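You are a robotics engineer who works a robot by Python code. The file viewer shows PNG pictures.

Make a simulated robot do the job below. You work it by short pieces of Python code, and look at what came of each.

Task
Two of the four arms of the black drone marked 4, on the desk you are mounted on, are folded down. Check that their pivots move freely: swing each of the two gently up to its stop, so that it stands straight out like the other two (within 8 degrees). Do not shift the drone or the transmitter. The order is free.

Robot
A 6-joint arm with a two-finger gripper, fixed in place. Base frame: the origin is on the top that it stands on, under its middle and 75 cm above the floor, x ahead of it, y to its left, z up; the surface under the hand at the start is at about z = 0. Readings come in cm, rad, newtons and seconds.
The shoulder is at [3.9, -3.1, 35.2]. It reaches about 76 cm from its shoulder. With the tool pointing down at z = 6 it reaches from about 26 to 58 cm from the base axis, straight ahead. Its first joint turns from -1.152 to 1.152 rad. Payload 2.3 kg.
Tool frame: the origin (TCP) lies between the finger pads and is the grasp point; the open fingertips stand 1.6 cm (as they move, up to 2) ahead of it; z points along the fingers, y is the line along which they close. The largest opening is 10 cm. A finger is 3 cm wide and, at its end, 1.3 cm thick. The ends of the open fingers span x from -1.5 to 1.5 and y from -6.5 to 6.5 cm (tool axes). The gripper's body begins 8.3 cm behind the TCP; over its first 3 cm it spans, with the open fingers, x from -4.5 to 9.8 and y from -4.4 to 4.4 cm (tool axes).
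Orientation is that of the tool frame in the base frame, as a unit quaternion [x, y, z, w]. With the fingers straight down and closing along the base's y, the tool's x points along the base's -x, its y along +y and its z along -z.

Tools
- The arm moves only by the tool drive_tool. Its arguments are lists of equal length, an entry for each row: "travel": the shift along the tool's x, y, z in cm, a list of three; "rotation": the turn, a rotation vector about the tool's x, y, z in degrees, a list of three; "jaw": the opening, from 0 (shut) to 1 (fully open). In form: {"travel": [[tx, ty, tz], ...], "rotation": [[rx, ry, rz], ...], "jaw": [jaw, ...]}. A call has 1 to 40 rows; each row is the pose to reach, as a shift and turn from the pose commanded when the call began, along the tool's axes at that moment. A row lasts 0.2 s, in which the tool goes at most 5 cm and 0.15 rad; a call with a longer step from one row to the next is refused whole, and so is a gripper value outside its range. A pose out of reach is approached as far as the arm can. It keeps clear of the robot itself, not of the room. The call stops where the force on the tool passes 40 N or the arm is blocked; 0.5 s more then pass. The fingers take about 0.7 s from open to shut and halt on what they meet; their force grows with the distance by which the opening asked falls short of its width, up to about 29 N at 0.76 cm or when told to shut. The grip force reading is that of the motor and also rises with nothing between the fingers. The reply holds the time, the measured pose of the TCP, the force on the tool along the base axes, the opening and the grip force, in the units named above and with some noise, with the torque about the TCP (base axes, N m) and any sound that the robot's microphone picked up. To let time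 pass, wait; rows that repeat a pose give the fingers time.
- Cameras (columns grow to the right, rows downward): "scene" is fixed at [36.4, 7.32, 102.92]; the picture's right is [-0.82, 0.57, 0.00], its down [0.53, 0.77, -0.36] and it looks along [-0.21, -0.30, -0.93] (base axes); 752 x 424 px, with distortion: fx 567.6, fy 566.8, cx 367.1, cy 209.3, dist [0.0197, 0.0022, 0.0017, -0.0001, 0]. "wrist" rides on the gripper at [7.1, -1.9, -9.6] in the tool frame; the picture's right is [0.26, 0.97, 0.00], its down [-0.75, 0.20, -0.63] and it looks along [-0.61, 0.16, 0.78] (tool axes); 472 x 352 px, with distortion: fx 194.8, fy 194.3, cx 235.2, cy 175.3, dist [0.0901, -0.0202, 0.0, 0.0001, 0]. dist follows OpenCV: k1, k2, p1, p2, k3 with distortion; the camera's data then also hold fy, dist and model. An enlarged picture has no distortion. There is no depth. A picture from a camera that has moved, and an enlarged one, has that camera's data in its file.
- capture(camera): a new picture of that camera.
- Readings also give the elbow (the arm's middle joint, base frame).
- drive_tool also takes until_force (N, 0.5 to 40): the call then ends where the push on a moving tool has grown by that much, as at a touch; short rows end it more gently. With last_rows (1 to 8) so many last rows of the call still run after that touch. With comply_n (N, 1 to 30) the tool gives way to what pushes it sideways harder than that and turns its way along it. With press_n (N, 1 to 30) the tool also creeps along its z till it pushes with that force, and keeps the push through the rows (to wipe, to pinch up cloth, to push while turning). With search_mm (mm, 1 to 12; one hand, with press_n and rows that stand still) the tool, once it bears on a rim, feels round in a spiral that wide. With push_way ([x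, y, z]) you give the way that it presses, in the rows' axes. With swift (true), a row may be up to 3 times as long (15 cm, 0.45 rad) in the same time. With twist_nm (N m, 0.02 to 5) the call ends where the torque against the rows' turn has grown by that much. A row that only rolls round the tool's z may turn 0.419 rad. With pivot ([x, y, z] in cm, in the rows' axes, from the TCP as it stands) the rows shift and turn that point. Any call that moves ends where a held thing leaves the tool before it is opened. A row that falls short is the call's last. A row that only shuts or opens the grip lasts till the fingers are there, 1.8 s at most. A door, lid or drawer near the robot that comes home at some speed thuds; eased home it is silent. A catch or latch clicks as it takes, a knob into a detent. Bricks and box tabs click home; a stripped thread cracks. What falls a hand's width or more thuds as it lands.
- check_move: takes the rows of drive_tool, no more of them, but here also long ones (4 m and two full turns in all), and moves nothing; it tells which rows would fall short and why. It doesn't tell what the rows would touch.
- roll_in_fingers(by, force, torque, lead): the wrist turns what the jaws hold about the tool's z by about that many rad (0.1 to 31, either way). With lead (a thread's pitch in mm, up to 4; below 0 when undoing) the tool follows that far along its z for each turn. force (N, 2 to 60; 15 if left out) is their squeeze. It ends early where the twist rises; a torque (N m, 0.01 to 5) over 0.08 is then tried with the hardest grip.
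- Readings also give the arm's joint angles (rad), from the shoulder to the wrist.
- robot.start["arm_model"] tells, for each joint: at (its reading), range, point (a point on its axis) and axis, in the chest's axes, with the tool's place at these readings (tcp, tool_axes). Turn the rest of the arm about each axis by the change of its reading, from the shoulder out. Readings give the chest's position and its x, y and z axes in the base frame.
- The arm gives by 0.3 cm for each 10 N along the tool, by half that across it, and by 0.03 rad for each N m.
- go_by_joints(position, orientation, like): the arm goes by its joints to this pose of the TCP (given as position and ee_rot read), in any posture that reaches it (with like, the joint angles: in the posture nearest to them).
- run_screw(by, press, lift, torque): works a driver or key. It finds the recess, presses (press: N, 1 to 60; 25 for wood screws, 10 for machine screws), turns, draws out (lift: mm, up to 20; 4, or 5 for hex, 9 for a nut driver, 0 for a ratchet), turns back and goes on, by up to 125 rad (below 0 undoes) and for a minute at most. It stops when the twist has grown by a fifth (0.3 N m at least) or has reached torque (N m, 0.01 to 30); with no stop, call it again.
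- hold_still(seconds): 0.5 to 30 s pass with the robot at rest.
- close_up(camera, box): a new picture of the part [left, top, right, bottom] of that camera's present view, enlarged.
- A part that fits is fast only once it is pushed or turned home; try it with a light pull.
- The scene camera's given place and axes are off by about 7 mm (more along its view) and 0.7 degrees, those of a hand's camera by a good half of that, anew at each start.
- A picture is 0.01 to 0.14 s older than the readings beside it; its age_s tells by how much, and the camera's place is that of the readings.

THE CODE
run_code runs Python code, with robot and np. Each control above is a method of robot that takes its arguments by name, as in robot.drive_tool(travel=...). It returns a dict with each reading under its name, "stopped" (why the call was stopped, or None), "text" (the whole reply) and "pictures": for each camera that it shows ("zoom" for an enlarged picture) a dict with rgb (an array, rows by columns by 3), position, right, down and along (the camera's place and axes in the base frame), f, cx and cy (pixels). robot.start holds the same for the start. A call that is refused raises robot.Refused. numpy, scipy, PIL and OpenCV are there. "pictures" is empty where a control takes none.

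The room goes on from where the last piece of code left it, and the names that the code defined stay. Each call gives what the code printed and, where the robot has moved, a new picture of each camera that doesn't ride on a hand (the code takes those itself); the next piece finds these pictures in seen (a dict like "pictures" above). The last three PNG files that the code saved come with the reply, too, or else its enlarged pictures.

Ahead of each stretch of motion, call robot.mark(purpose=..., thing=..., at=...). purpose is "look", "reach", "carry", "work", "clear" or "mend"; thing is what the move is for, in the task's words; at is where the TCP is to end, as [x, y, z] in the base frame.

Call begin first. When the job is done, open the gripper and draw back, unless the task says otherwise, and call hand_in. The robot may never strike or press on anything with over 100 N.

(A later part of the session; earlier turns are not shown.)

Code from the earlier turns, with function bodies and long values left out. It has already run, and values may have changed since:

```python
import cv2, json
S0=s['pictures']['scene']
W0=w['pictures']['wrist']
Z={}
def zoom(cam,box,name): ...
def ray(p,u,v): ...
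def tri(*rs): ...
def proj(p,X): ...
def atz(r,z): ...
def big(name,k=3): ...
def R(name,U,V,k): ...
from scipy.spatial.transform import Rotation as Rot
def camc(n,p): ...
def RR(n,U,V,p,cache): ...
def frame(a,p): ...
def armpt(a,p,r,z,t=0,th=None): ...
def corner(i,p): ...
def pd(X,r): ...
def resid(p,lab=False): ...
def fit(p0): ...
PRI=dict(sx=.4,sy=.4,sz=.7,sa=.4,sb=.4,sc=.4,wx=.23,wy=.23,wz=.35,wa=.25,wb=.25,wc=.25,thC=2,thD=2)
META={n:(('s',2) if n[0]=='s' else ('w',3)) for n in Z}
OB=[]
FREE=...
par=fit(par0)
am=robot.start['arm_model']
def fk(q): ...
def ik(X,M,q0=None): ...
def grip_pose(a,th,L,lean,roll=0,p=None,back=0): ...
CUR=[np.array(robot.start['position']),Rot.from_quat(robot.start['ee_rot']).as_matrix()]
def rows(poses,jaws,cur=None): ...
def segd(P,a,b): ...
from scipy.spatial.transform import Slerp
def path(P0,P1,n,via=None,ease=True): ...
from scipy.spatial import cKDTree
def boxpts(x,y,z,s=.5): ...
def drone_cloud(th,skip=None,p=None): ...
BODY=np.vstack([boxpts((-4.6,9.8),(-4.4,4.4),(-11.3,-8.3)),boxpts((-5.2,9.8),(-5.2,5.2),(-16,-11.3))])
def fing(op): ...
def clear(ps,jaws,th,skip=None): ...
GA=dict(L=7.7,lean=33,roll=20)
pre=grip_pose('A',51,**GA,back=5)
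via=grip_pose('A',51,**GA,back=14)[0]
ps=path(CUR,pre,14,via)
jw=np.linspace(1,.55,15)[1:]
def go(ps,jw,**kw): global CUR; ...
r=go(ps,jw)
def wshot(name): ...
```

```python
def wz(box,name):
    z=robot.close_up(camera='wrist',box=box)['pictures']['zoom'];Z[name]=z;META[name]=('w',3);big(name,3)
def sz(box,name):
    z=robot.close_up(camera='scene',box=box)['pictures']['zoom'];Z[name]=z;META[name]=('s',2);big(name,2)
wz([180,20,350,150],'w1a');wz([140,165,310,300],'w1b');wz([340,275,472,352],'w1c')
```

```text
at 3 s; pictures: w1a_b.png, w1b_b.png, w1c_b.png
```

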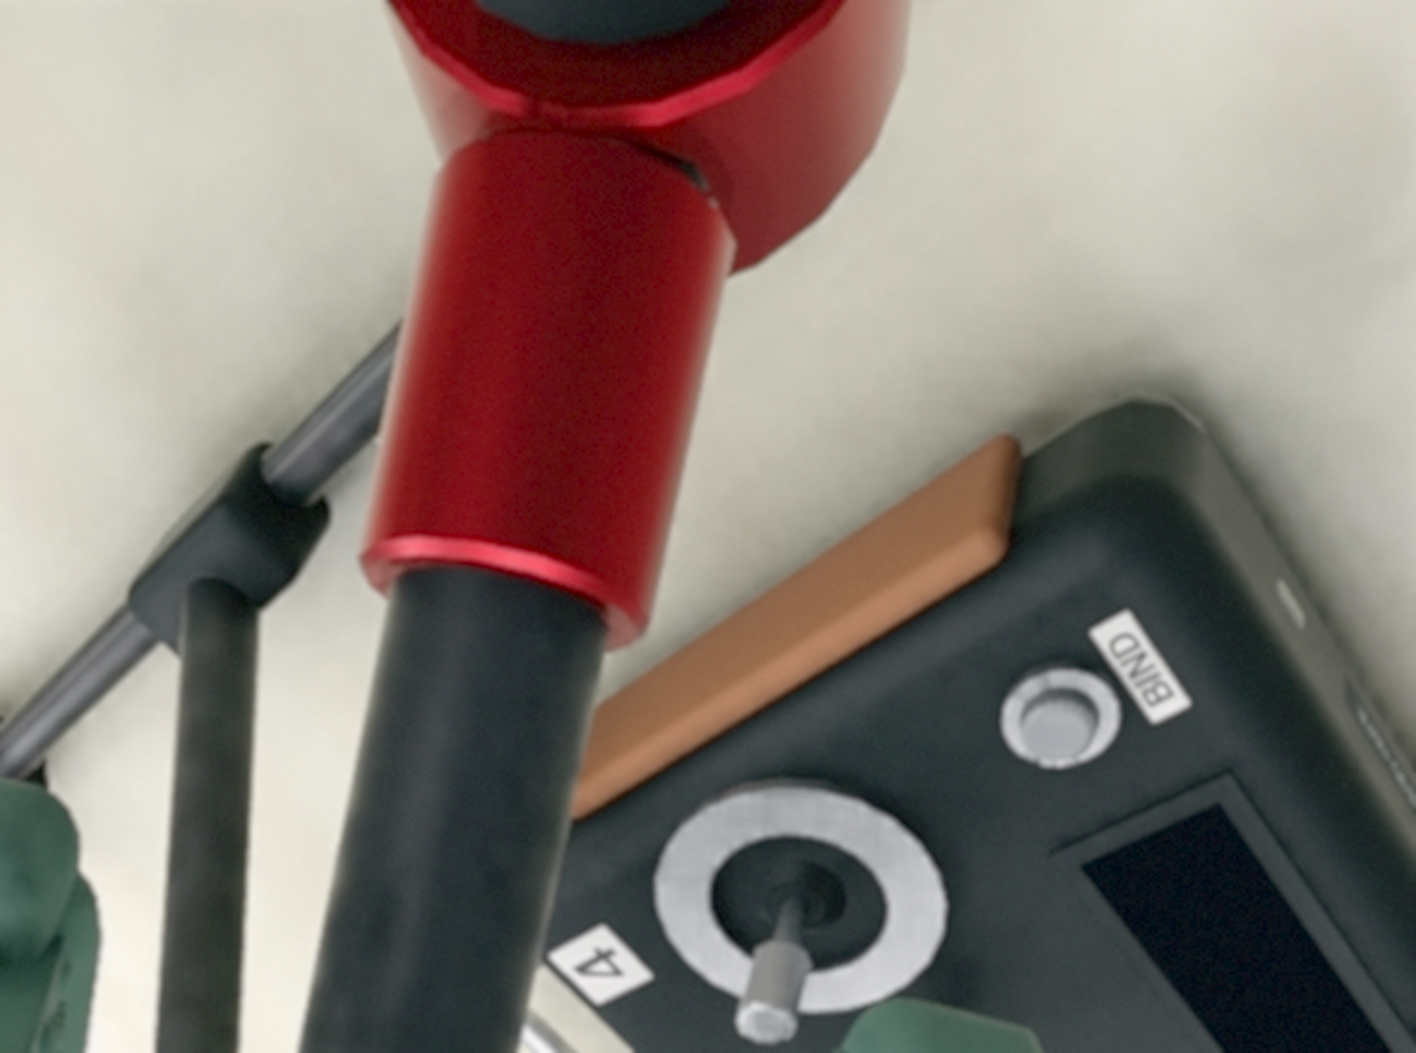

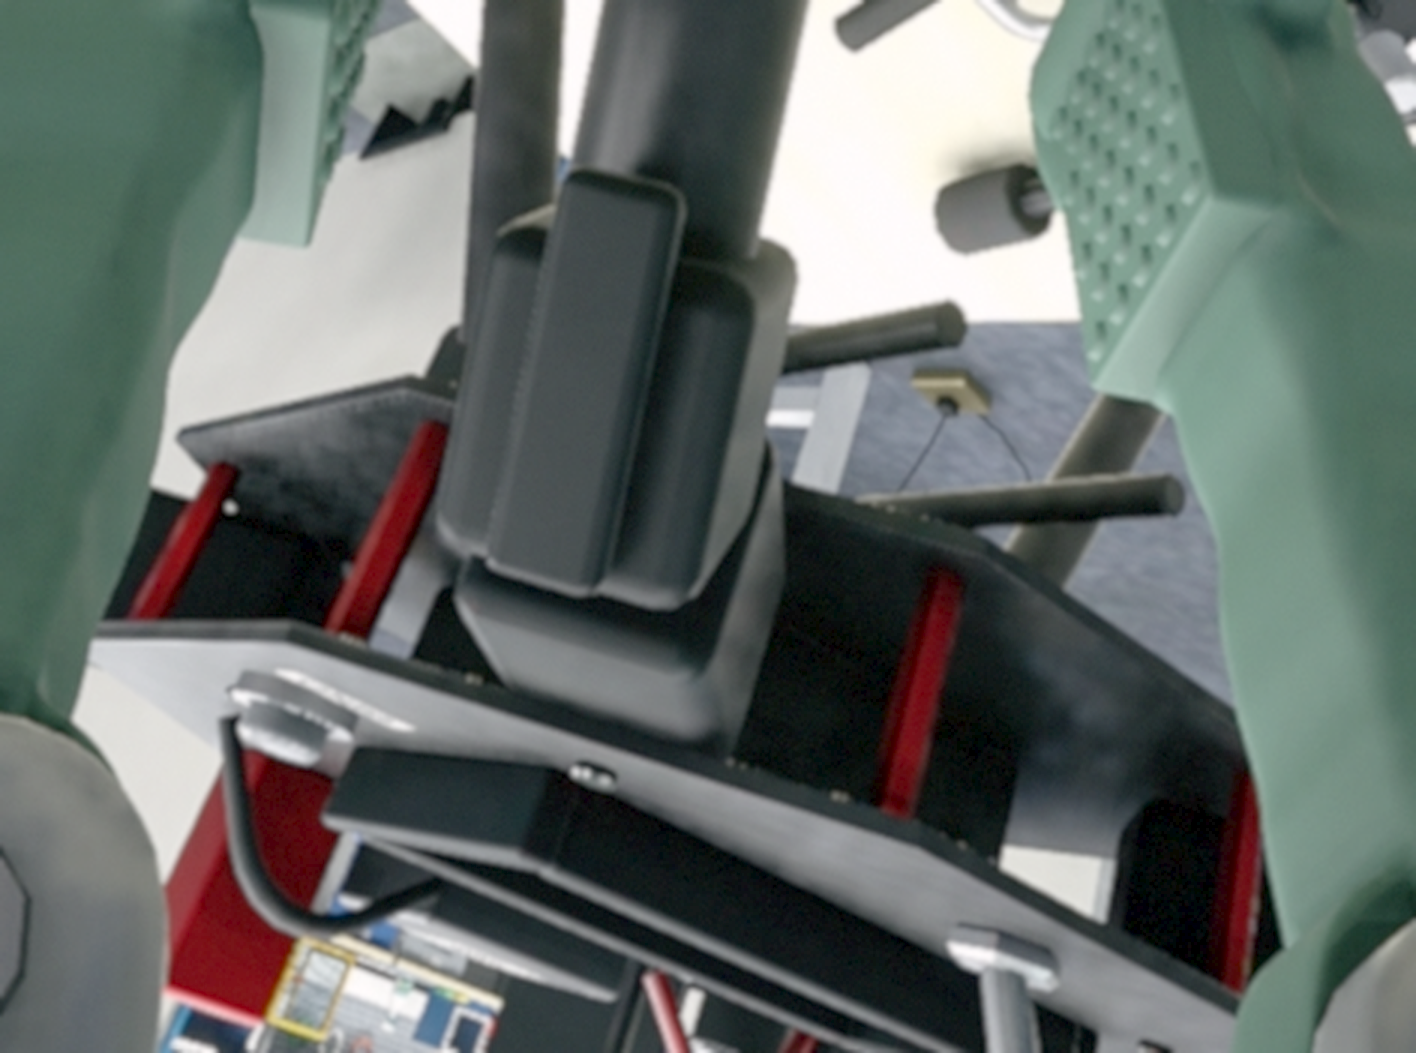

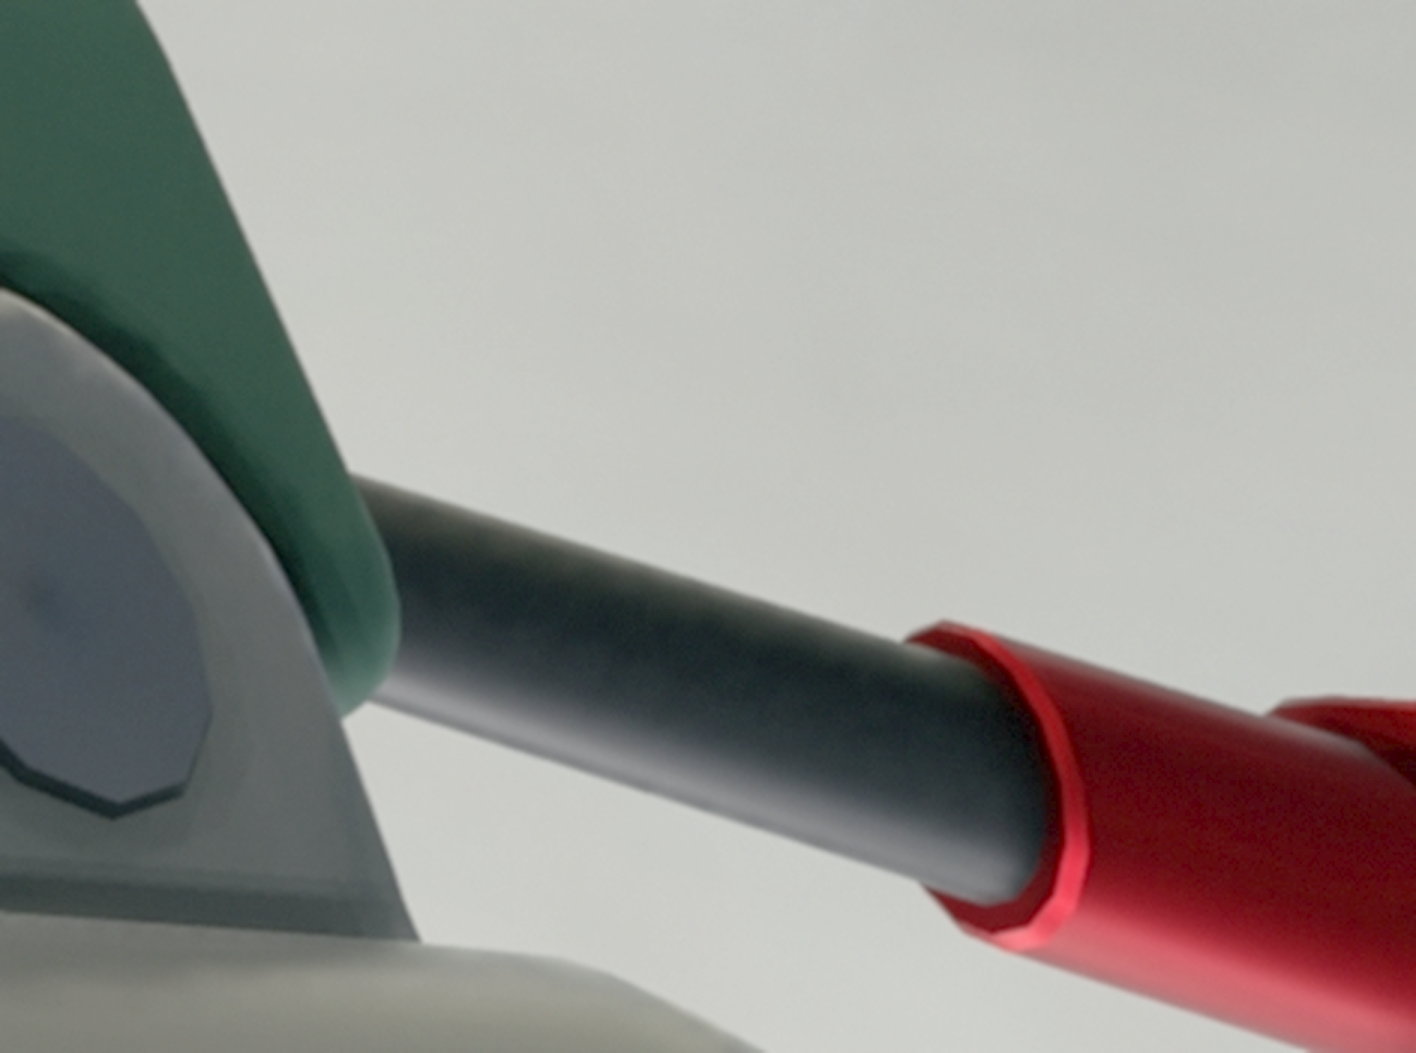

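```python
for U,V in [(386,610),(345,830),(302,1045),(602,660),(560,880),(524,1030)]: OB.append(('tube','A','w1a',U,V,0.02))
for U,V in [(604,10),(577,150),(805,10),(762,230)]: OB.append(('tube','A','w1b',U,V,0.02))
for U,V in [(420,570),(480,570),(540,584),(590,607)]: OB.append(('ring','A','w1a',U,V,0.04))
for U,V in [(370,478),(640,560),(895,638),(390,707),(650,793),(915,880)]: OB.append(('tube','D','w1c',U,V,0.03))
for U,V in [(985,680),(1030,735),(1048,800),(1035,870)]: OB.append(('ring','D','w1c',U,V,0.06))
OB+= [('pt',('A','l1','zl'),'w1b',625,185,.05),('pt',('A','l0','zl'),'w1b',540,575,.06),('corner',2,'w1b',292,642,.05),('corner',3,'w1b',922,845,.06)]
FREE['txbind'].append(('w1a',1057,727)); FREE['screw2'].append(('w1b',592,778))
FREE['tx4']=[('w1a',601,964),('wB2',1357,597)]
FREE['txlab']=[('w1a',1140,666),('wA2',456,694),('sD',1320,726)]
FREE['txscr1']=[('w1a',1083,865),('wA2',343,789)]
FREE['txscr2']=[('w1a',1222,802),('wA2',432,790),('sD',1199,738)]
TP={'w0':(np.array(robot.start['position']),Rot.from_quat(robot.start['ee_rot']).as_matrix()),'w1':(np.array(r['position']),Rot.from_quat(r['ee_rot']).as_matrix())}
SYM=[('w1',('w1b',305,245),('w1b',1093,385)),('w0',('wB2',612,1035),('wC2',1245,665)),('w1',('w1',343,875),('w1',1029,940))]
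def tool_ray(view,ob,p,ca):
    o,d=RR(*ob,p,ca);X,M=TP[view];return M.T@(o-X),M.T@d
def symres(p,show=False):
    out=[];ca={}
    for v,a,b in SYM:
        r1=tool_ray(v,a,p,ca);o,d=tool_ray(v,b,p,ca);m=np.array([1,-1,1]);r2=(o*m,d*m)
        X,_=tri(r1,r2);n=np.cross(r1[1],r2[1]);e=(r1[0]-r2[0])@n/np.linalg.norm(n)
        out.append(e)
        if show: print(v,X.round(2),round(e,3))
    return out
symres(par,True)
par1=fit(par)
symres(par1,True)
for p in (par,par1): print(armpt('A',p,p['rp'],p['za']).round(2),grip_pose('A',p['thA'],**GA,p=p)[0].round(2))
```

```text
w1 [-1.94 -3.2  -1.1 ] 0.009
w0 [-2.17 -4.8  -1.13] 0.024
w1 [ 0.6  -3.49 -7.17] -0.019
cost 142.40290387471896 248
cx 47.01±0.10; cy -16.53±0.09; yaw 148.74±0.19; zp 26.67±0.21; Ro 10.48±0.04; rp 13.64±0.07; zpv 24.82±0.21; za 24.84±0.21; thA 50.62±0.32; thB 50.63±0.35; thC 0.92±0.43; thD 0.22±0.31; rt 1.03±0.01; s0 24.06±0.10; l1 16.93±0.07; l0 13.11±0.07; zl 26.57±0.21; rm 30.00±0.12; zt 28.93±0.23; zb 28.08±0.23; sx 0.01±0.17; sy -0.30±0.20; sz -0.01±0.35; sa 0.07±0.10; sb -0.03±0.10; sc -0.14±0.19; wx 0.38±0.12; wy -0.03±0.22; wz -0.02±0.15; wa -0.17±0.08; wb -0.09±0.16; wc 0.33±0.15
2.2 ('tube', 'A', 'w1a', 386, 610, 0.02)
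19.4 txscr2
16.2 txscr2
14.1 txscr2
8.4 txscr2
-31.5 txscr2
-24.6 txscr2
w1 [-0.57 -2.79 -2.22] 0.021
w0 [-0.79 -4.19 -2.25] 0.04
w1 [ 1.65 -3.04 -7.53] -0.009
[35.5  -9.64 24.82] [31.35 -7.14 18.83]
[35.33 -9.44 24.83] [31.16 -6.91 18.88]
at 3 s; pictures: none, as the robot has not moved
```

```python
FREE['txscr2']=FREE['txscr2'][:2]
wz([150,110,320,225],'w1d')
```

```text
at 3 s; pictures: w1d_b.png
```

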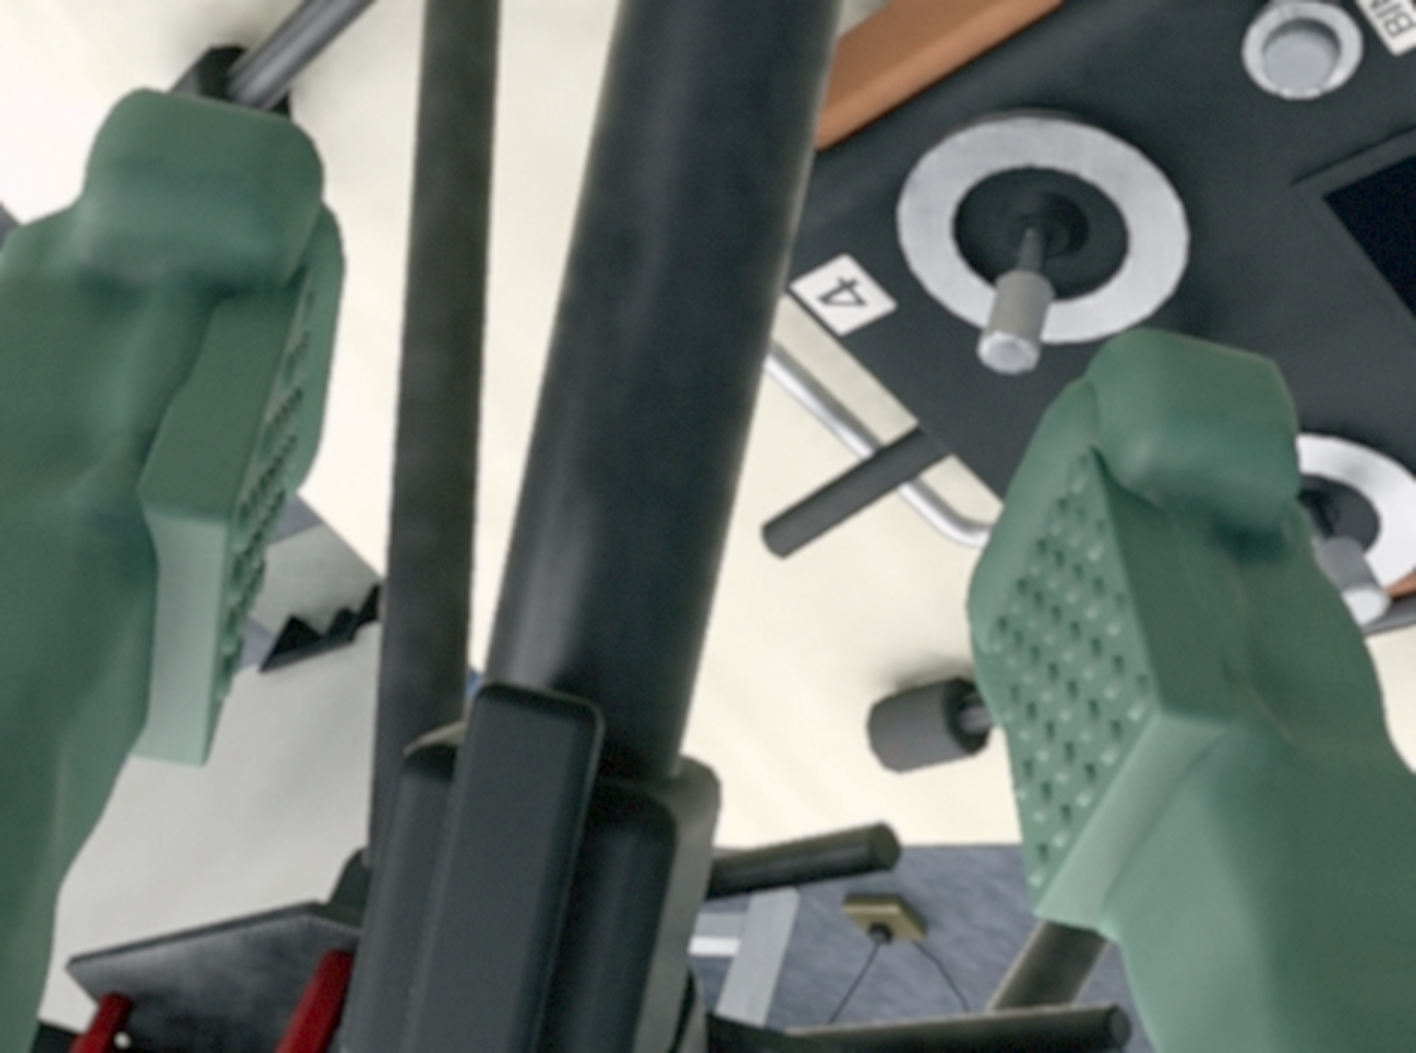

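```python
PAD=[('w1','1',(1,-1),('w1d',229,520)),('w1','1',(-1,-1),('w1d',205,764)),('w1','1',(1,1),('w1d',1161,711)),('w1','1',(-1,1),('w1d',1034,917)),
     ('w0','0',(1,-1),('wB2',613,795)),('w0','0',(-1,-1),('wB2',612,1035)),('w0','0',(-1,1),('wC2',1245,665))]
_res0=resid
def resid(p,lab=False):
    e,L=_res0(p,True);e=list(e);ca={}
    for v,k,(sx,sy),ob in PAD:
        e+=[x/0.025 for x in pd(np.array([sx*p['pw'],sy*p['py'+k],p['pz'+k]]),tool_ray(v,ob,p,ca))];L+=[ob]*2
    return (np.array(e),L) if lab else np.array(e)
par1.update(pw=.9,py1=2.8,pz1=-2,py0=4.3,pz0=-2)
par2=fit(par1)
for p in (par,par1,par2): print(armpt('A',p,p['rp'],p['za']).round(2),grip_pose('A',p['thA'],**GA,p=p)[0].round(2))
# monitor's lower edge from wrist and scene
ca={}
for uv in [(100,38),(160,8)]:
    o,d=RR('w1',*uv,par2,ca)
    Z['S0']=S0;META['S0']=('s',1)
    o2,d2=RR('S0',356,204,par2,ca);_,d3=RR('S0',568,72,par2,ca);n=np.cross(d2,d3)
    print((o+d*((o2-o)@n)/(d@n)).round(1))
```

```text
cost 37.623834914838866 260
cx 47.00±0.08; cy -16.55±0.06; yaw 148.96±0.12; zp 26.71±0.19; Ro 10.47±0.04; rp 13.66±0.07; zpv 24.86±0.20; za 24.87±0.19; thA 50.60±0.32; thB 50.59±0.34; thC 0.94±0.41; thD 0.29±0.30; rt 1.03±0.01; s0 24.07±0.10; l1 16.93±0.07; l0 13.10±0.07; zl 26.60±0.19; rm 30.00±0.12; zt 28.95±0.21; zb 28.10±0.21; sx 0.06±0.17; sy -0.34±0.17; sz 0.02±0.32; sa 0.12±0.10; sb -0.12±0.10; sc -0.34±0.12; wx 0.24±0.03; wy -0.00±0.20; wz -0.05±0.15; wa -0.14±0.07; wb 0.08±0.12; wc 0.16±0.10; pw 1.06±0.03; py1 2.94±0.06; pz1 -1.88±0.28; py0 4.33±0.09; pz0 -2.05±0.29
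2.4 ('tube', 'A', 'w1a', 386, 610, 0.02)
[35.5  -9.64 24.82] [31.35 -7.14 18.83]
[35.33 -9.44 24.83] [31.16 -6.91 18.88]
[35.29 -9.51 24.86] [31.11 -6.99 18.91]
[ 16.7 -24.   12.3]
[ 16.3 -25.3   8.7]
at 3 s; pictures: none, as the robot has not moved
```

```python
par=par2
G=grip_pose('A',par['thA'],**GA)
bias=np.array([0.01,-0.07,-0.05])
ps=path(CUR,(G[0]-bias,G[1]),5);jw=[.5,.45,.4,.35,.31]
print(clear(ps,jw,dict(A=50.6,B=50.6)))
robot.mark(purpose='reach',thing='near folded arm of the drone',at=G[0].tolist())
r=go(ps,jw)
TP['w2']=(np.array(r['position']),Rot.from_quat(r['ee_rot']).as_matrix())
wshot('w2');wz([150,50,320,225],'w2a')
```

```text
[(1.6, 6.3), (1.2, 5.2), (0.9, 4.1), (0.7, 3.2), (0.5, 2.6)]
time_s: 4.8
position: [31.02, -6.97, 18.99]
ee_rot: [0.371, 0.908, -0.164, 0.109]
wrist_force: [0.1, -1.0, -1.0]
moment: [-0.02, -0.03, -0.01]
opening: 3.1
gripper_force: 0.0
joint angles: [-0.04, 0.436, 0.0, 2.407, -1.063, 0.454, 1.822]
elbow: [19.97, 0.58, 61.0]
joints allow a turn about the tool's z of: [1.047, -4.712]
chest position: [-0.01, -0.04, 35.18]
chest axes: [[1.0, 0.0, 0.0], [0.0, 1.0, 0.0], [0.0, 0.0, 1.0]]
err [-0.08 -0.05  0.03] [0.19 0.15 0.13] stopped: None
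at 5 s; pictures: scene, w2_b.png, w2a_b.png
```

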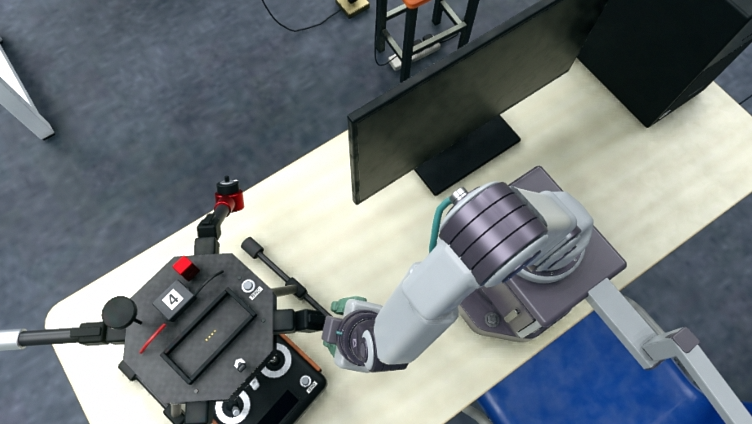

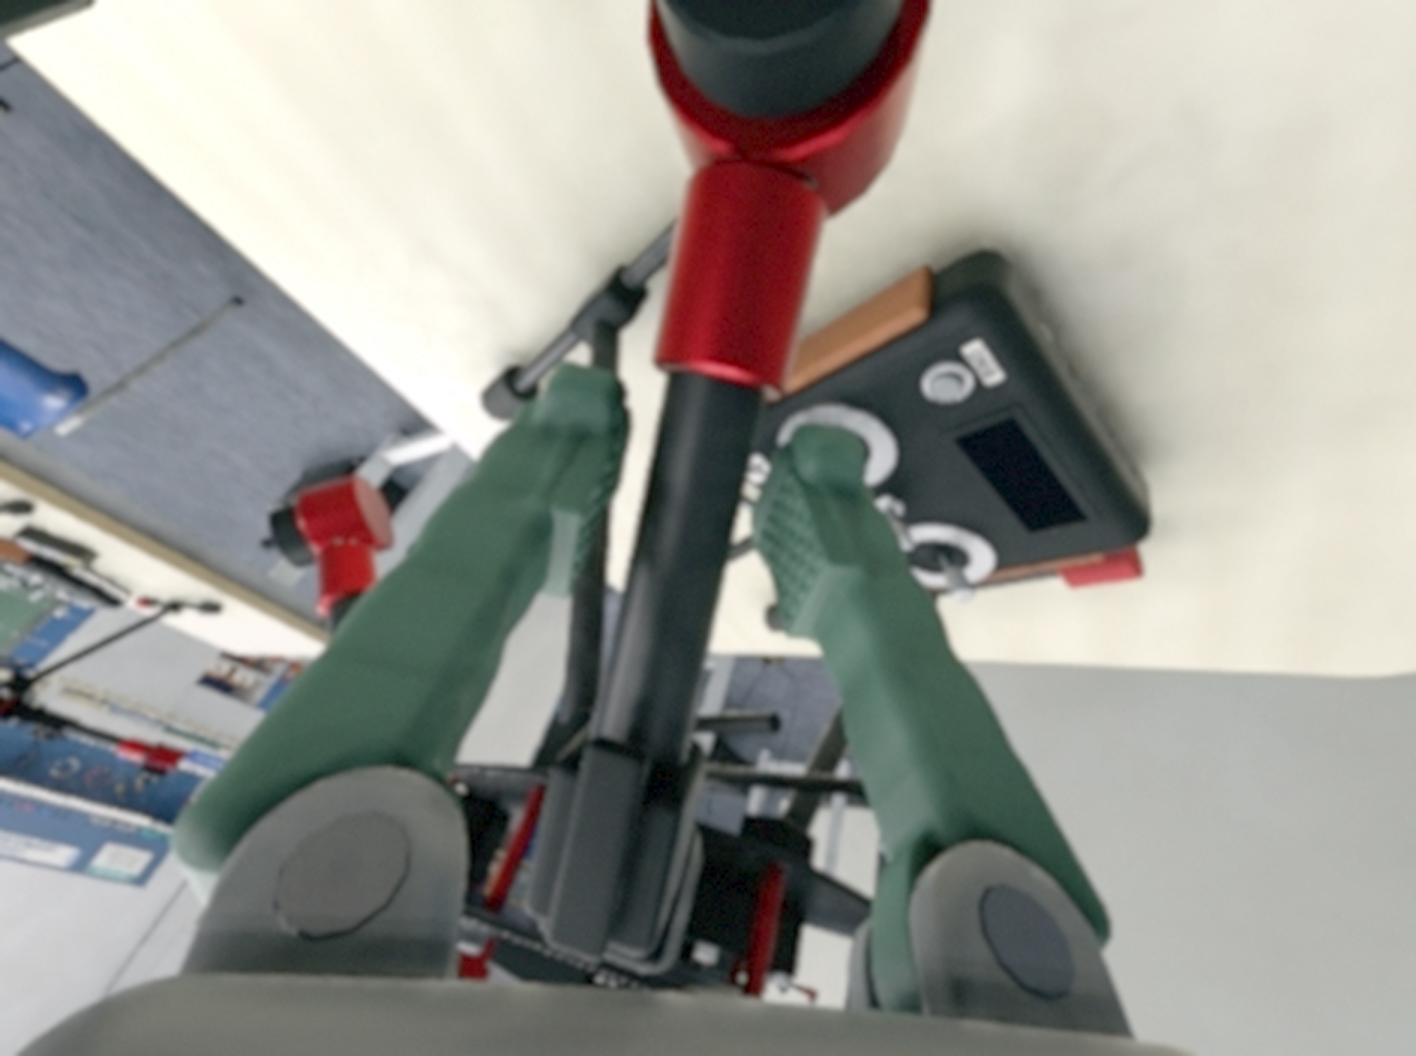

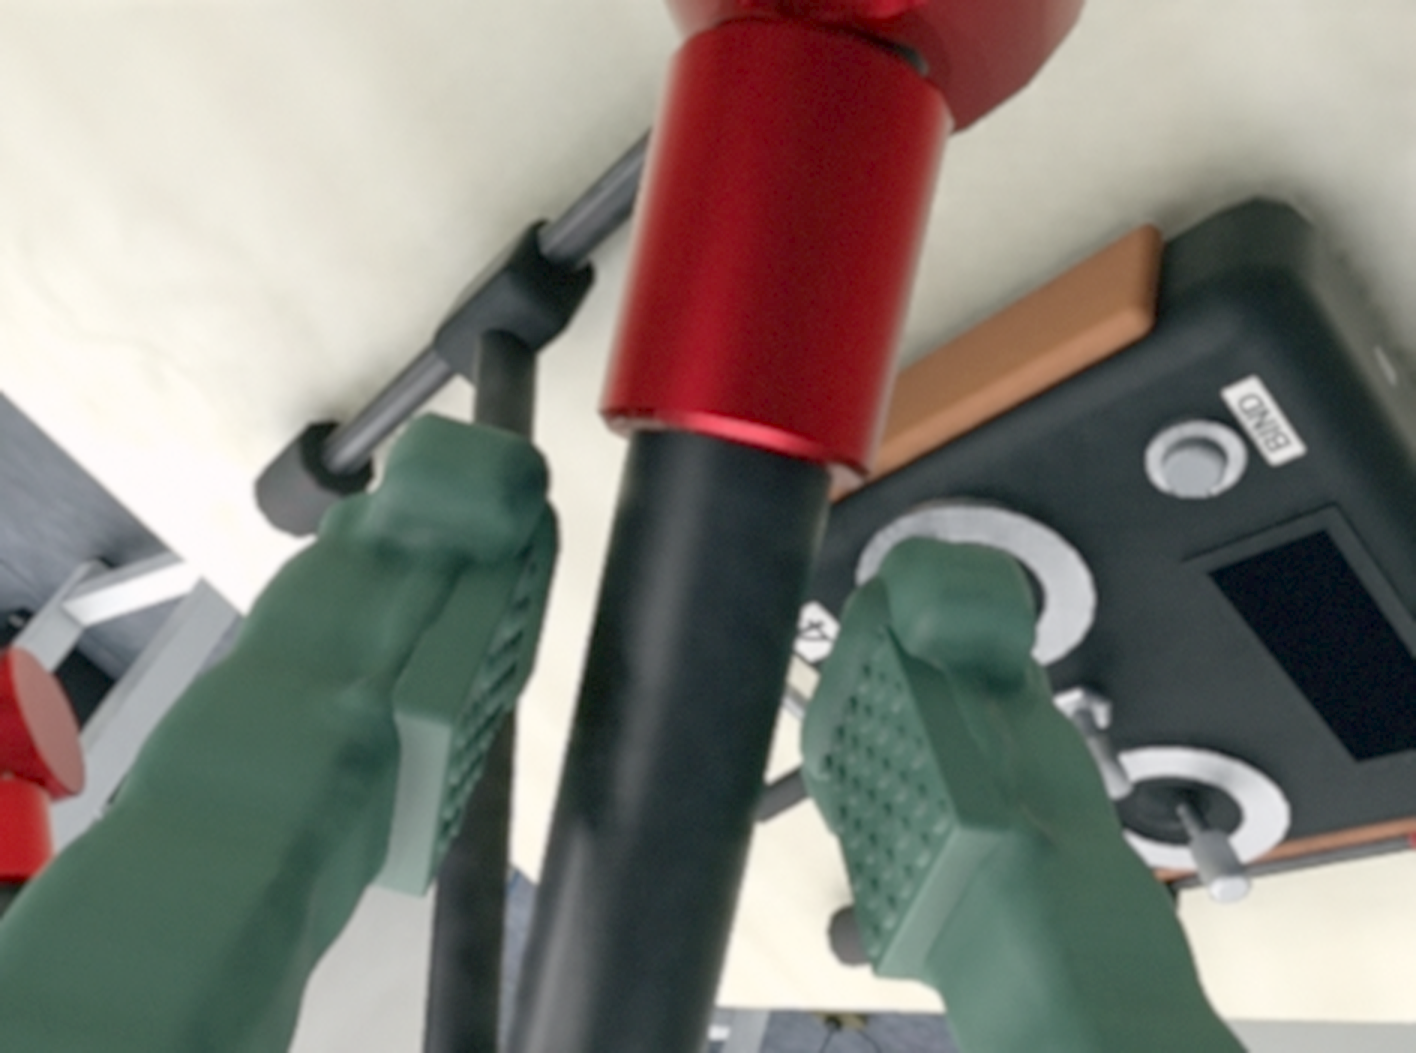

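```python
for U,V in [(629,450),(583,680),(545,870),(512,1030),(828,490),(790,680),(752,850),(718,1000)]: OB.append(('tube','A','w2a',U,V,0.02))
for U,V in [(660,430),(730,440),(800,458)]: OB.append(('ring','A','w2a',U,V,0.04))
OB+=[('pt',('A','l1','zl'),'w2',614,749,.07),('pt',('A','l0','zl'),'w2',574,948,.08)]
FREE['txbind'].append(('w2a',1192,468));FREE['txlab'].append(('w2a',1264,421));FREE['txscr1'].append(('w2a',1208,573));FREE['txscr2'].append(('w2a',1324,528))
PAD+=[('w2','2',(1,-1),('w2a',450,724)),('w2','2',(-1,-1),('w2a',423,895)),('w2','2',(1,1),('w2a',962,826)),('w2','2',(-1,1),('w2a',874,974))]
p=dict(par);p.update(py2=2,pz2=-1.8)
par3=fit(p)
X,M=TP['w2']
for p in (par,par3):
    print('pivot',armpt('A',p,p['rp'],p['za']).round(2),'tube in tool',[(M.T@(armpt('A',p,p['rp']+L,p['za'])-X)).round(2) for L in (6.5,7.7,9)])
```

```text
cost 93.52391226308487 291
cx 46.99±0.08; cy -16.47±0.07; yaw 149.06±0.13; zp 26.75±0.20; Ro 10.44±0.04; rp 13.62±0.07; zpv 24.93±0.20; za 24.93±0.20; thA 50.44±0.33; thB 50.72±0.35; thC 1.00±0.43; thD 0.21±0.33; rt 1.02±0.01; s0 23.96±0.09; l1 16.89±0.07; l0 13.10±0.07; zl 26.65±0.20; rm 29.90±0.12; zt 28.98±0.22; zb 28.14±0.22; sx -0.02±0.17; sy -0.38±0.18; sz 0.22±0.31; sa 0.06±0.11; sb -0.11±0.10; sc -0.46±0.13; wx 0.14±0.03; wy 0.02±0.20; wz 0.04±0.15; wa -0.22±0.07; wb 0.37±0.12; wc 0.15±0.10; pw 1.02±0.03; py1 2.92±0.06; pz1 -1.92±0.29; py0 4.31±0.09; pz0 -2.09±0.29; py2 2.12±0.06; pz2 -2.18±0.29
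2.5 ('tube', 'B', 'wB2', 706, 405, 0.03)
3.2 ('tube', 'A', 'w1a', 386, 610, 0.02)
-3.2 ('tube', 'A', 'w1a', 602, 660, 0.02)
-3.3 ('tube', 'A', 'w1b', 805, 10, 0.02)
-2.5 ('tube', 'A', 'w2a', 583, 680, 0.02)
-2.9 ('tube', 'A', 'w2a', 545, 870, 0.02)
-2.8 ('tube', 'A', 'w2a', 512, 1030, 0.02)
-2.3 ('w1d', 1034, 917)
-4.5 ('wC2', 1245, 665)
6.0 ('w2a', 450, 724)
7.1 ('w2a', 423, 895)
-2.8 ('w2a', 962, 826)
7.2 ('w2a', 962, 826)
6.5 ('w2a', 874, 974)
pivot [35.29 -9.51 24.86] tube in tool [array([-1.05,  0.07, -0.57]), array([-0.05,  0.07,  0.08]), array([1.04, 0.07, 0.79])]
pivot [35.32 -9.47 24.93] tube in tool [array([-1.06,  0.08, -0.65]), array([-0.05,  0.08,  0.  ]), array([1.04, 0.08, 0.71])]
at 5 s; pictures: none, as the robot has not moved
```

```python
cw=np.c_[W0['right'],W0['down'],W0['along']]
M00=np.diag([-1.,1,-1]); CT=M00.T@cw; 
rt_=np.array([0.2588,0.9659,0]);al_=np.array([-0.6084,0.1630,0.7767]);CT=np.c_[rt_,np.cross(al_,rt_),al_]; CP=np.array([7.1,-1.9,-9.6])
def setTP(v,n):
    c=Z[n];Mc=np.c_[c['right'],c['down'],c['along']];M=Mc@CT.T;TP[v]=(np.array(c['position'])-M@CP,M)
old=dict(TP)
for v,n in [('w0','wB2'),('w1','w1d'),('w2','w2a')]:
    setTP(v,n);print(v,TP[v][0].round(2),old[v][0],[Z[k]['position'] for k in Z if k.startswith(v)])
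par3=fit(par3)
X,M=TP['w2']
for p in (par,par3):
    print('pivot',armpt('A',p,p['rp'],p['za']).round(2),'tube in tool',[(M.T@(armpt('A',p,p['rp']+L,p['za'])-X)).round(2) for L in (6.5,7.7,9)])
```

```text
w0 [ 28.54 -22.24  38.98] [ 28.55 -22.19  39.05] []
w1 [30.84 -5.29 23.27] [30.95 -5.33 23.35] [array([23.74,  1.64, 30.18]), array([23.74,  1.64, 30.18]), array([23.74,  1.64, 30.18]), array([23.74,  1.64, 30.18]), array([23.74,  1.64, 30.18])]
w2 [31.15 -6.85 18.89] [31.02 -6.97 18.99] [array([24.1 ,  0.07, 25.86]), array([24.1 ,  0.07, 25.86])]
cost 63.59742285039964 291
cx 47.01±0.08; cy -16.47±0.06; yaw 149.04±0.12; zp 26.77±0.20; Ro 10.43±0.04; rp 13.61±0.07; zpv 24.94±0.20; za 24.94±0.20; thA 50.46±0.33; thB 50.69±0.34; thC 0.94±0.42; thD 0.24±0.33; rt 1.02±0.01; s0 23.95±0.09; l1 16.88±0.07; l0 13.09±0.07; zl 26.66±0.20; rm 29.89±0.12; zt 29.00±0.22; zb 28.16±0.22; sx -0.03±0.17; sy -0.34±0.18; sz 0.22±0.31; sa 0.07±0.10; sb -0.11±0.10; sc -0.43±0.12; wx 0.17±0.03; wy 0.05±0.20; wz 0.05±0.15; wa -0.21±0.07; wb 0.32±0.12; wc 0.15±0.10; pw 1.01±0.02; py1 2.85±0.06; pz1 -2.15±0.29; py0 4.23±0.08; pz0 -2.24±0.29; py2 2.13±0.04; pz2 -2.22±0.29
2.4 ('tube', 'B', 'wB2', 706, 405, 0.03)
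3.3 ('tube', 'A', 'w1a', 386, 610, 0.02)
-3.3 ('tube', 'A', 'w1a', 602, 660, 0.02)
-3.4 ('tube', 'A', 'w1b', 805, 10, 0.02)
-2.5 ('tube', 'A', 'w2a', 583, 680, 0.02)
-3.0 ('tube', 'A', 'w2a', 545, 870, 0.02)
-2.9 ('tube', 'A', 'w2a', 512, 1030, 0.02)
pivot [35.29 -9.51 24.86] tube in tool [array([-1.07, -0.13, -0.63]), array([-0.07, -0.13,  0.02]), array([ 1.02, -0.13,  0.73])]
pivot [35.34 -9.47 24.94] tube in tool [array([-1.1 , -0.09, -0.73]), array([-0.09, -0.1 , -0.07]), array([ 1.  , -0.1 ,  0.64])]
at 5 s; pictures: none, as the robot has not moved
```

```python
CMD={'w0':(np.array([28.53,-22.21,39.0]),M00),'w1':pre,'w2':(CUR[0].copy(),CUR[1].copy())}
def view_of(n): return n[:2] if n[1].isdigit() else 'w0'
_camc0=camc
def camc(n,p):
    if META[n][0]=='s': return _camc0(n,p)
    v=view_of(n);X,M=toolpose(v,p);c=dict(Z[n])
    Mc=M@CT;c['position']=X+M@CP+Mc@np.array([p['wx'],p['wy'],p['wz']])
    Mc=Mc@Rot.from_rotvec(np.radians([p['wa'],p['wb'],p['wc']])).as_matrix()
    c['right'],c['down'],c['along']=Mc.T;return c
def toolpose(v,p):
    X,M=CMD[v];g=lambda k:p.get(v+k,0)
    return X+np.array([g('x'),g('y'),g('z')]),Rot.from_rotvec(np.radians([g('a'),g('b'),g('c')])).as_matrix()@M
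def tool_ray(view,ob,p,ca):
    o,d=RR(*ob,p,ca);X,M=toolpose(view,p);return M.T@(o-X),M.T@d
def addview(v,p):
    for k in 'xyz': p[v+k]=0.;PRI[v+k]=.05
    for k in 'abc': p[v+k]=0.;PRI[v+k]=.12
p=dict(par3)
for v in CMD: addview(v,p)
par4=fit(p)
X,M=toolpose('w2',par4);p=par4
print('pivot',armpt('A',p,p['rp'],p['za']).round(2),'tube in tool',[(M.T@(armpt('A',p,p['rp']+L,p['za'])-X)).round(2) for L in (0,6.5,7.7,9)])
```

```text
cost 41.05070035044902 309
cx 47.08±0.13; cy -16.51±0.08; yaw 149.02±0.17; zp 26.94±0.25; Ro 10.41±0.05; rp 13.47±0.09; zpv 25.08±0.25; za 25.14±0.25; thA 50.60±0.32; thB 50.48±0.34; thC 0.76±0.43; thD 0.11±0.30; rt 1.02±0.01; s0 23.89±0.12; l1 16.80±0.09; l0 13.00±0.08; zl 26.87±0.25; rm 29.77±0.16; zt 29.18±0.26; zb 28.34±0.27; sx -0.01±0.20; sy -0.33±0.19; sz 0.34±0.42; sa 0.07±0.11; sb -0.21±0.11; sc -0.36±0.16; wx 0.20±0.03; wy 0.12±0.25; wz 0.07±0.20; wa -0.27±0.14; wb 0.13±0.16; wc 0.14±0.12; pw 1.01±0.03; py1 2.82±0.08; pz1 -2.26±0.36; py0 4.19±0.12; pz0 -2.35±0.36; py2 2.11±0.06; pz2 -2.33±0.36; w0x 0.02±0.05; w0y 0.00±0.05; w0z 0.01±0.05; w0a -0.00±0.10; w0b -0.04±0.11; w0c 0.01±0.09; w1x -0.05±0.05; w1y -0.06±0.06; w1z -0.04±0.05; w1a 0.06±0.11; w1b -0.05±0.09; w1c -0.05±0.10; w2x 0.02±0.04; w2y 0.06±0.07; w2z 0.02±0.05; w2a 0.05±0.11; w2b -0.06±0.11; w2c -0.03±0.12
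pivot [35.48 -9.55 25.12] tube in tool [array([-6.75, -0.02, -4.28]), array([-1.3 , -0.03, -0.74]), array([-0.3 , -0.03, -0.08]), array([ 0.79, -0.03,  0.62])]
at 5 s; pictures: none, as the robot has not moved
```

```python
par=par4
robot.mark(purpose='reach',thing='near folded arm of the drone',at=CUR[0].tolist())
Gc=(CUR[0]+CUR[1]@np.array([0,-0.03,0]),CUR[1])
r=go([Gc]*3,[.22,.15,.15])
wshot('w3')
```

```text
time_s: 5.8
position: [31.03, -7.01, 18.83]
ee_rot: [0.373, 0.907, -0.165, 0.109]
wrist_force: [0.2, -0.3, -0.4]
mean force: [-0.23, 0.06, -0.18]
moment: [0.0, -0.01, -0.01]
opening: 1.83
gripper_force: 8.8
joint angles: [-0.038, 0.436, 0.0, 2.41, -1.072, 0.45, 1.831]
elbow: [19.97, 0.58, 61.0]
joints allow a turn about the tool's z of: [1.047, -4.712]
chest position: [-0.01, -0.04, 35.18]
chest axes: [[1.0, 0.0, 0.0], [0.0, 1.0, 0.0], [0.0, 0.0, 1.0]]
err [-0.05 -0.07 -0.14] [ 0.09  0.14 -0.13] stopped: None
at 6 s; pictures: scene, w3_b.png
```

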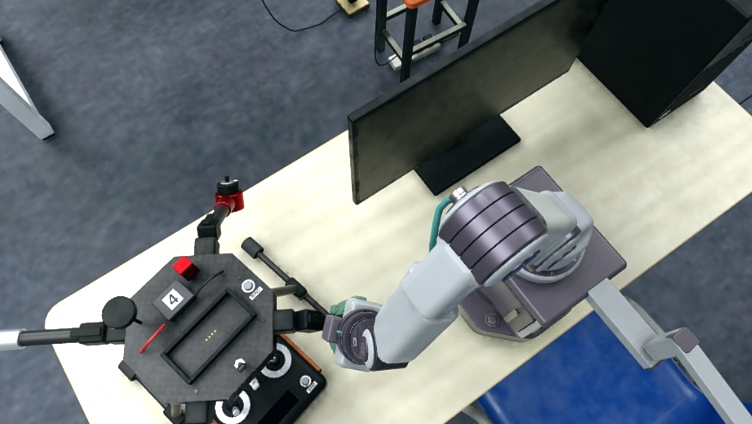

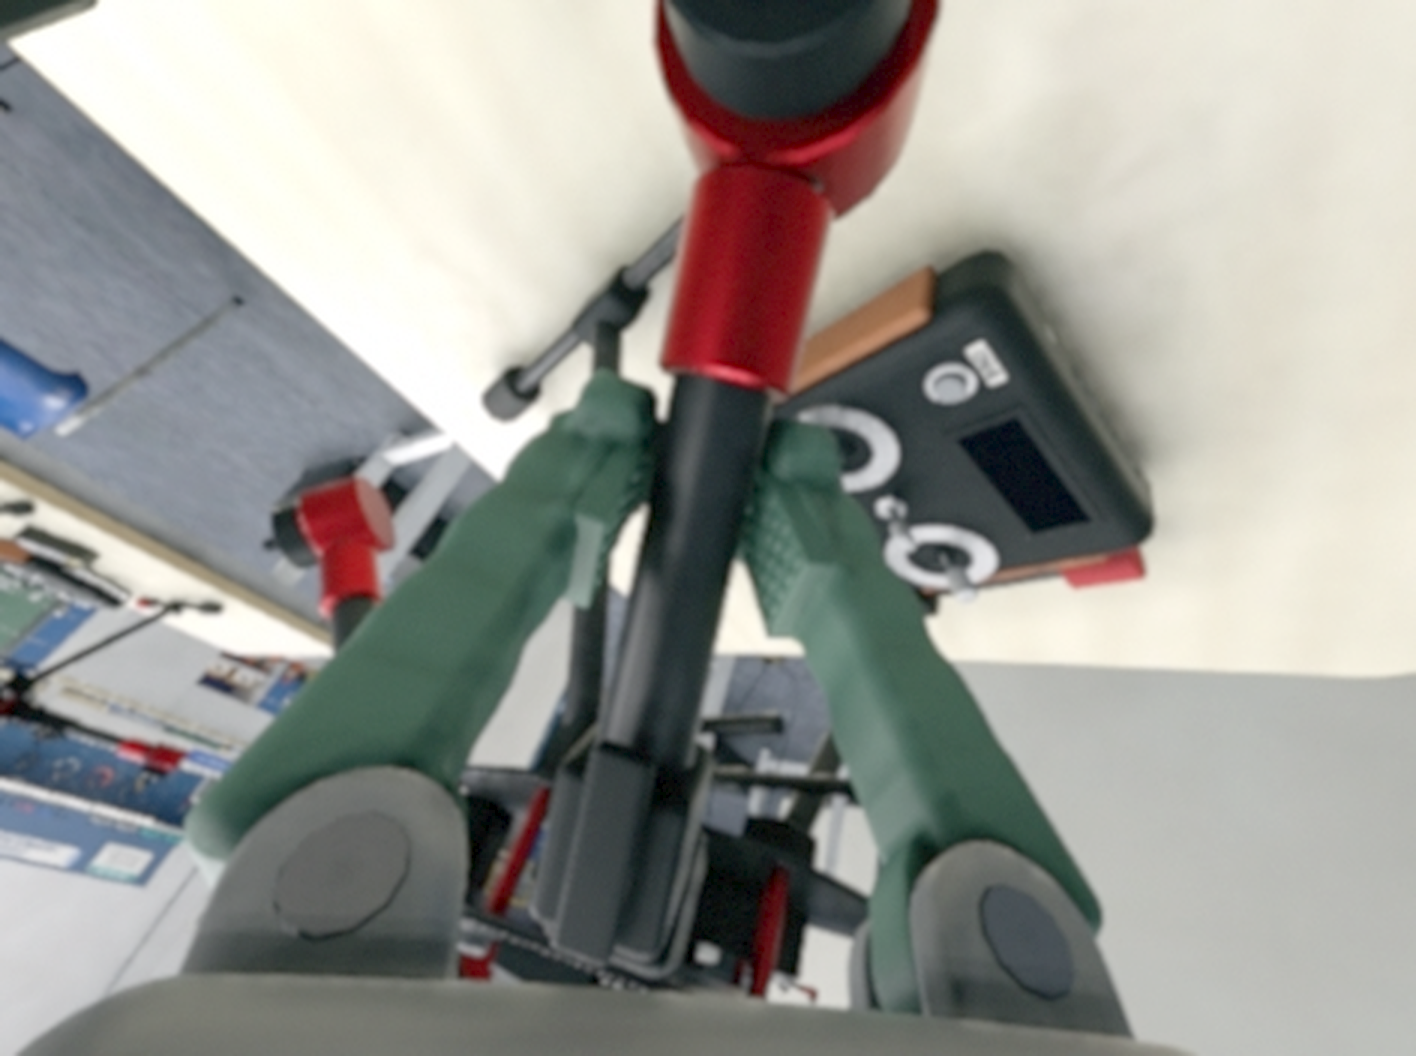

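```python
def arc(a,P,piv,angs):
    et=frame(a,par)[2];out=[]
    for d in angs:
        Rm=Rot.from_rotvec(-et*np.radians(d)).as_matrix();out.append((piv+Rm@(P[0]-piv),Rm@P[1]))
    return out
def loads(a,r,th):
    C,er,et,ez=frame(a,par);t=np.radians(th);u=er*np.cos(t)-ez*np.sin(t);n=er*np.sin(t)+ez*np.cos(t)
    F=np.array(r.get('mean force',r['wrist_force']));Mo=np.array(r['moment'])
    print('F along,normal,side',np.array([F@u,F@n,F@et]).round(1),'M',np.array([Mo@u,Mo@n,Mo@et]).round(2))
def shift():
    z=robot.close_up(camera='scene',box=[110,245,290,410])['pictures']['zoom']['rgb']
    a=cv2.cvtColor(Z['sD']['rgb'],cv2.COLOR_RGB2GRAY).astype(np.float32);b=cv2.cvtColor(z,cv2.COLOR_RGB2GRAY).astype(np.float32)
    for nm,(u,v) in dict(label=(305,138),bind=(500,110),pins=(402,231),screw=(365,372),tx=(648,352),skid=(500,14)).items():
        h=22 if v>40 else 8;t=a[v-h:v+h,u-22:u+22];v0=max(v-h-15,0);sr=b[v0:v+h+15,u-37:u+37]
        m=cv2.matchTemplate(sr,t,cv2.TM_CCOEFF_NORMED);_,q,_,l=cv2.minMaxLoc(m)
        print(nm,'shift mm',round((l[0]-15)*.56,1),round((l[1]+v0-(v-h))*.56,1),'q',round(q,2),end=' | ')
    print()
pivA=np.array([35.42,-9.53,25.03]);GA0=Gc
ps=arc('A',GA0,pivA,[1.5,4,7,10,13,16,19,22,24])
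print(ps[-1][0],arc('A',GA0,pivA,[50.6])[0][0])
robot.mark(purpose='work',thing='near folded arm of the drone',at=arc('A',GA0,pivA,[50.6])[0][0].tolist())
r=go(ps,[.15]*len(ps),until_force=9)
loads('A',r,50.6-24);shift();wshot('w4')
```

```text
[29.33727286 -5.89257047 21.55304519] [28.6456526  -5.47737901 25.09448474]
time_s: 8.0
position: [29.33, -5.92, 21.38]
ee_rot: [0.347, 0.924, -0.129, -0.094]
wrist_force: [-2.0, 1.8, -5.2]
moment: [-0.04, -0.02, 0.05]
opening: 1.78
gripper_force: 8.0
joint angles: [0.065, 0.442, 0.0, 2.149, -0.258, 0.827, 0.855]
elbow: [19.75, -1.43, 60.86]
joints allow a turn about the tool's z of: [2.094, -3.84]
chest position: [-0.01, -0.04, 35.18]
chest axes: [[1.0, 0.0, 0.0], [0.0, 1.0, 0.0], [0.0, 0.0, 1.0]]
err [-0.01 -0.03 -0.17] [ 0.19 -0.   -0.12] stopped: None
F along,normal,side [ 4.7 -3.5 -0.5] M [-0.    0.06  0.04]
label shift mm 0.6 0.0 q 1.0 | bind shift mm 0.6 0.0 q 0.98 | pins shift mm 0.6 0.0 q 0.98 | screw shift mm 0.6 0.0 q 0.99 | tx shift mm 0.0 0.0 q 0.99 | skid shift mm 0.6 0.0 q 1.0 |
at 8 s; pictures: scene, w4_b.png
```

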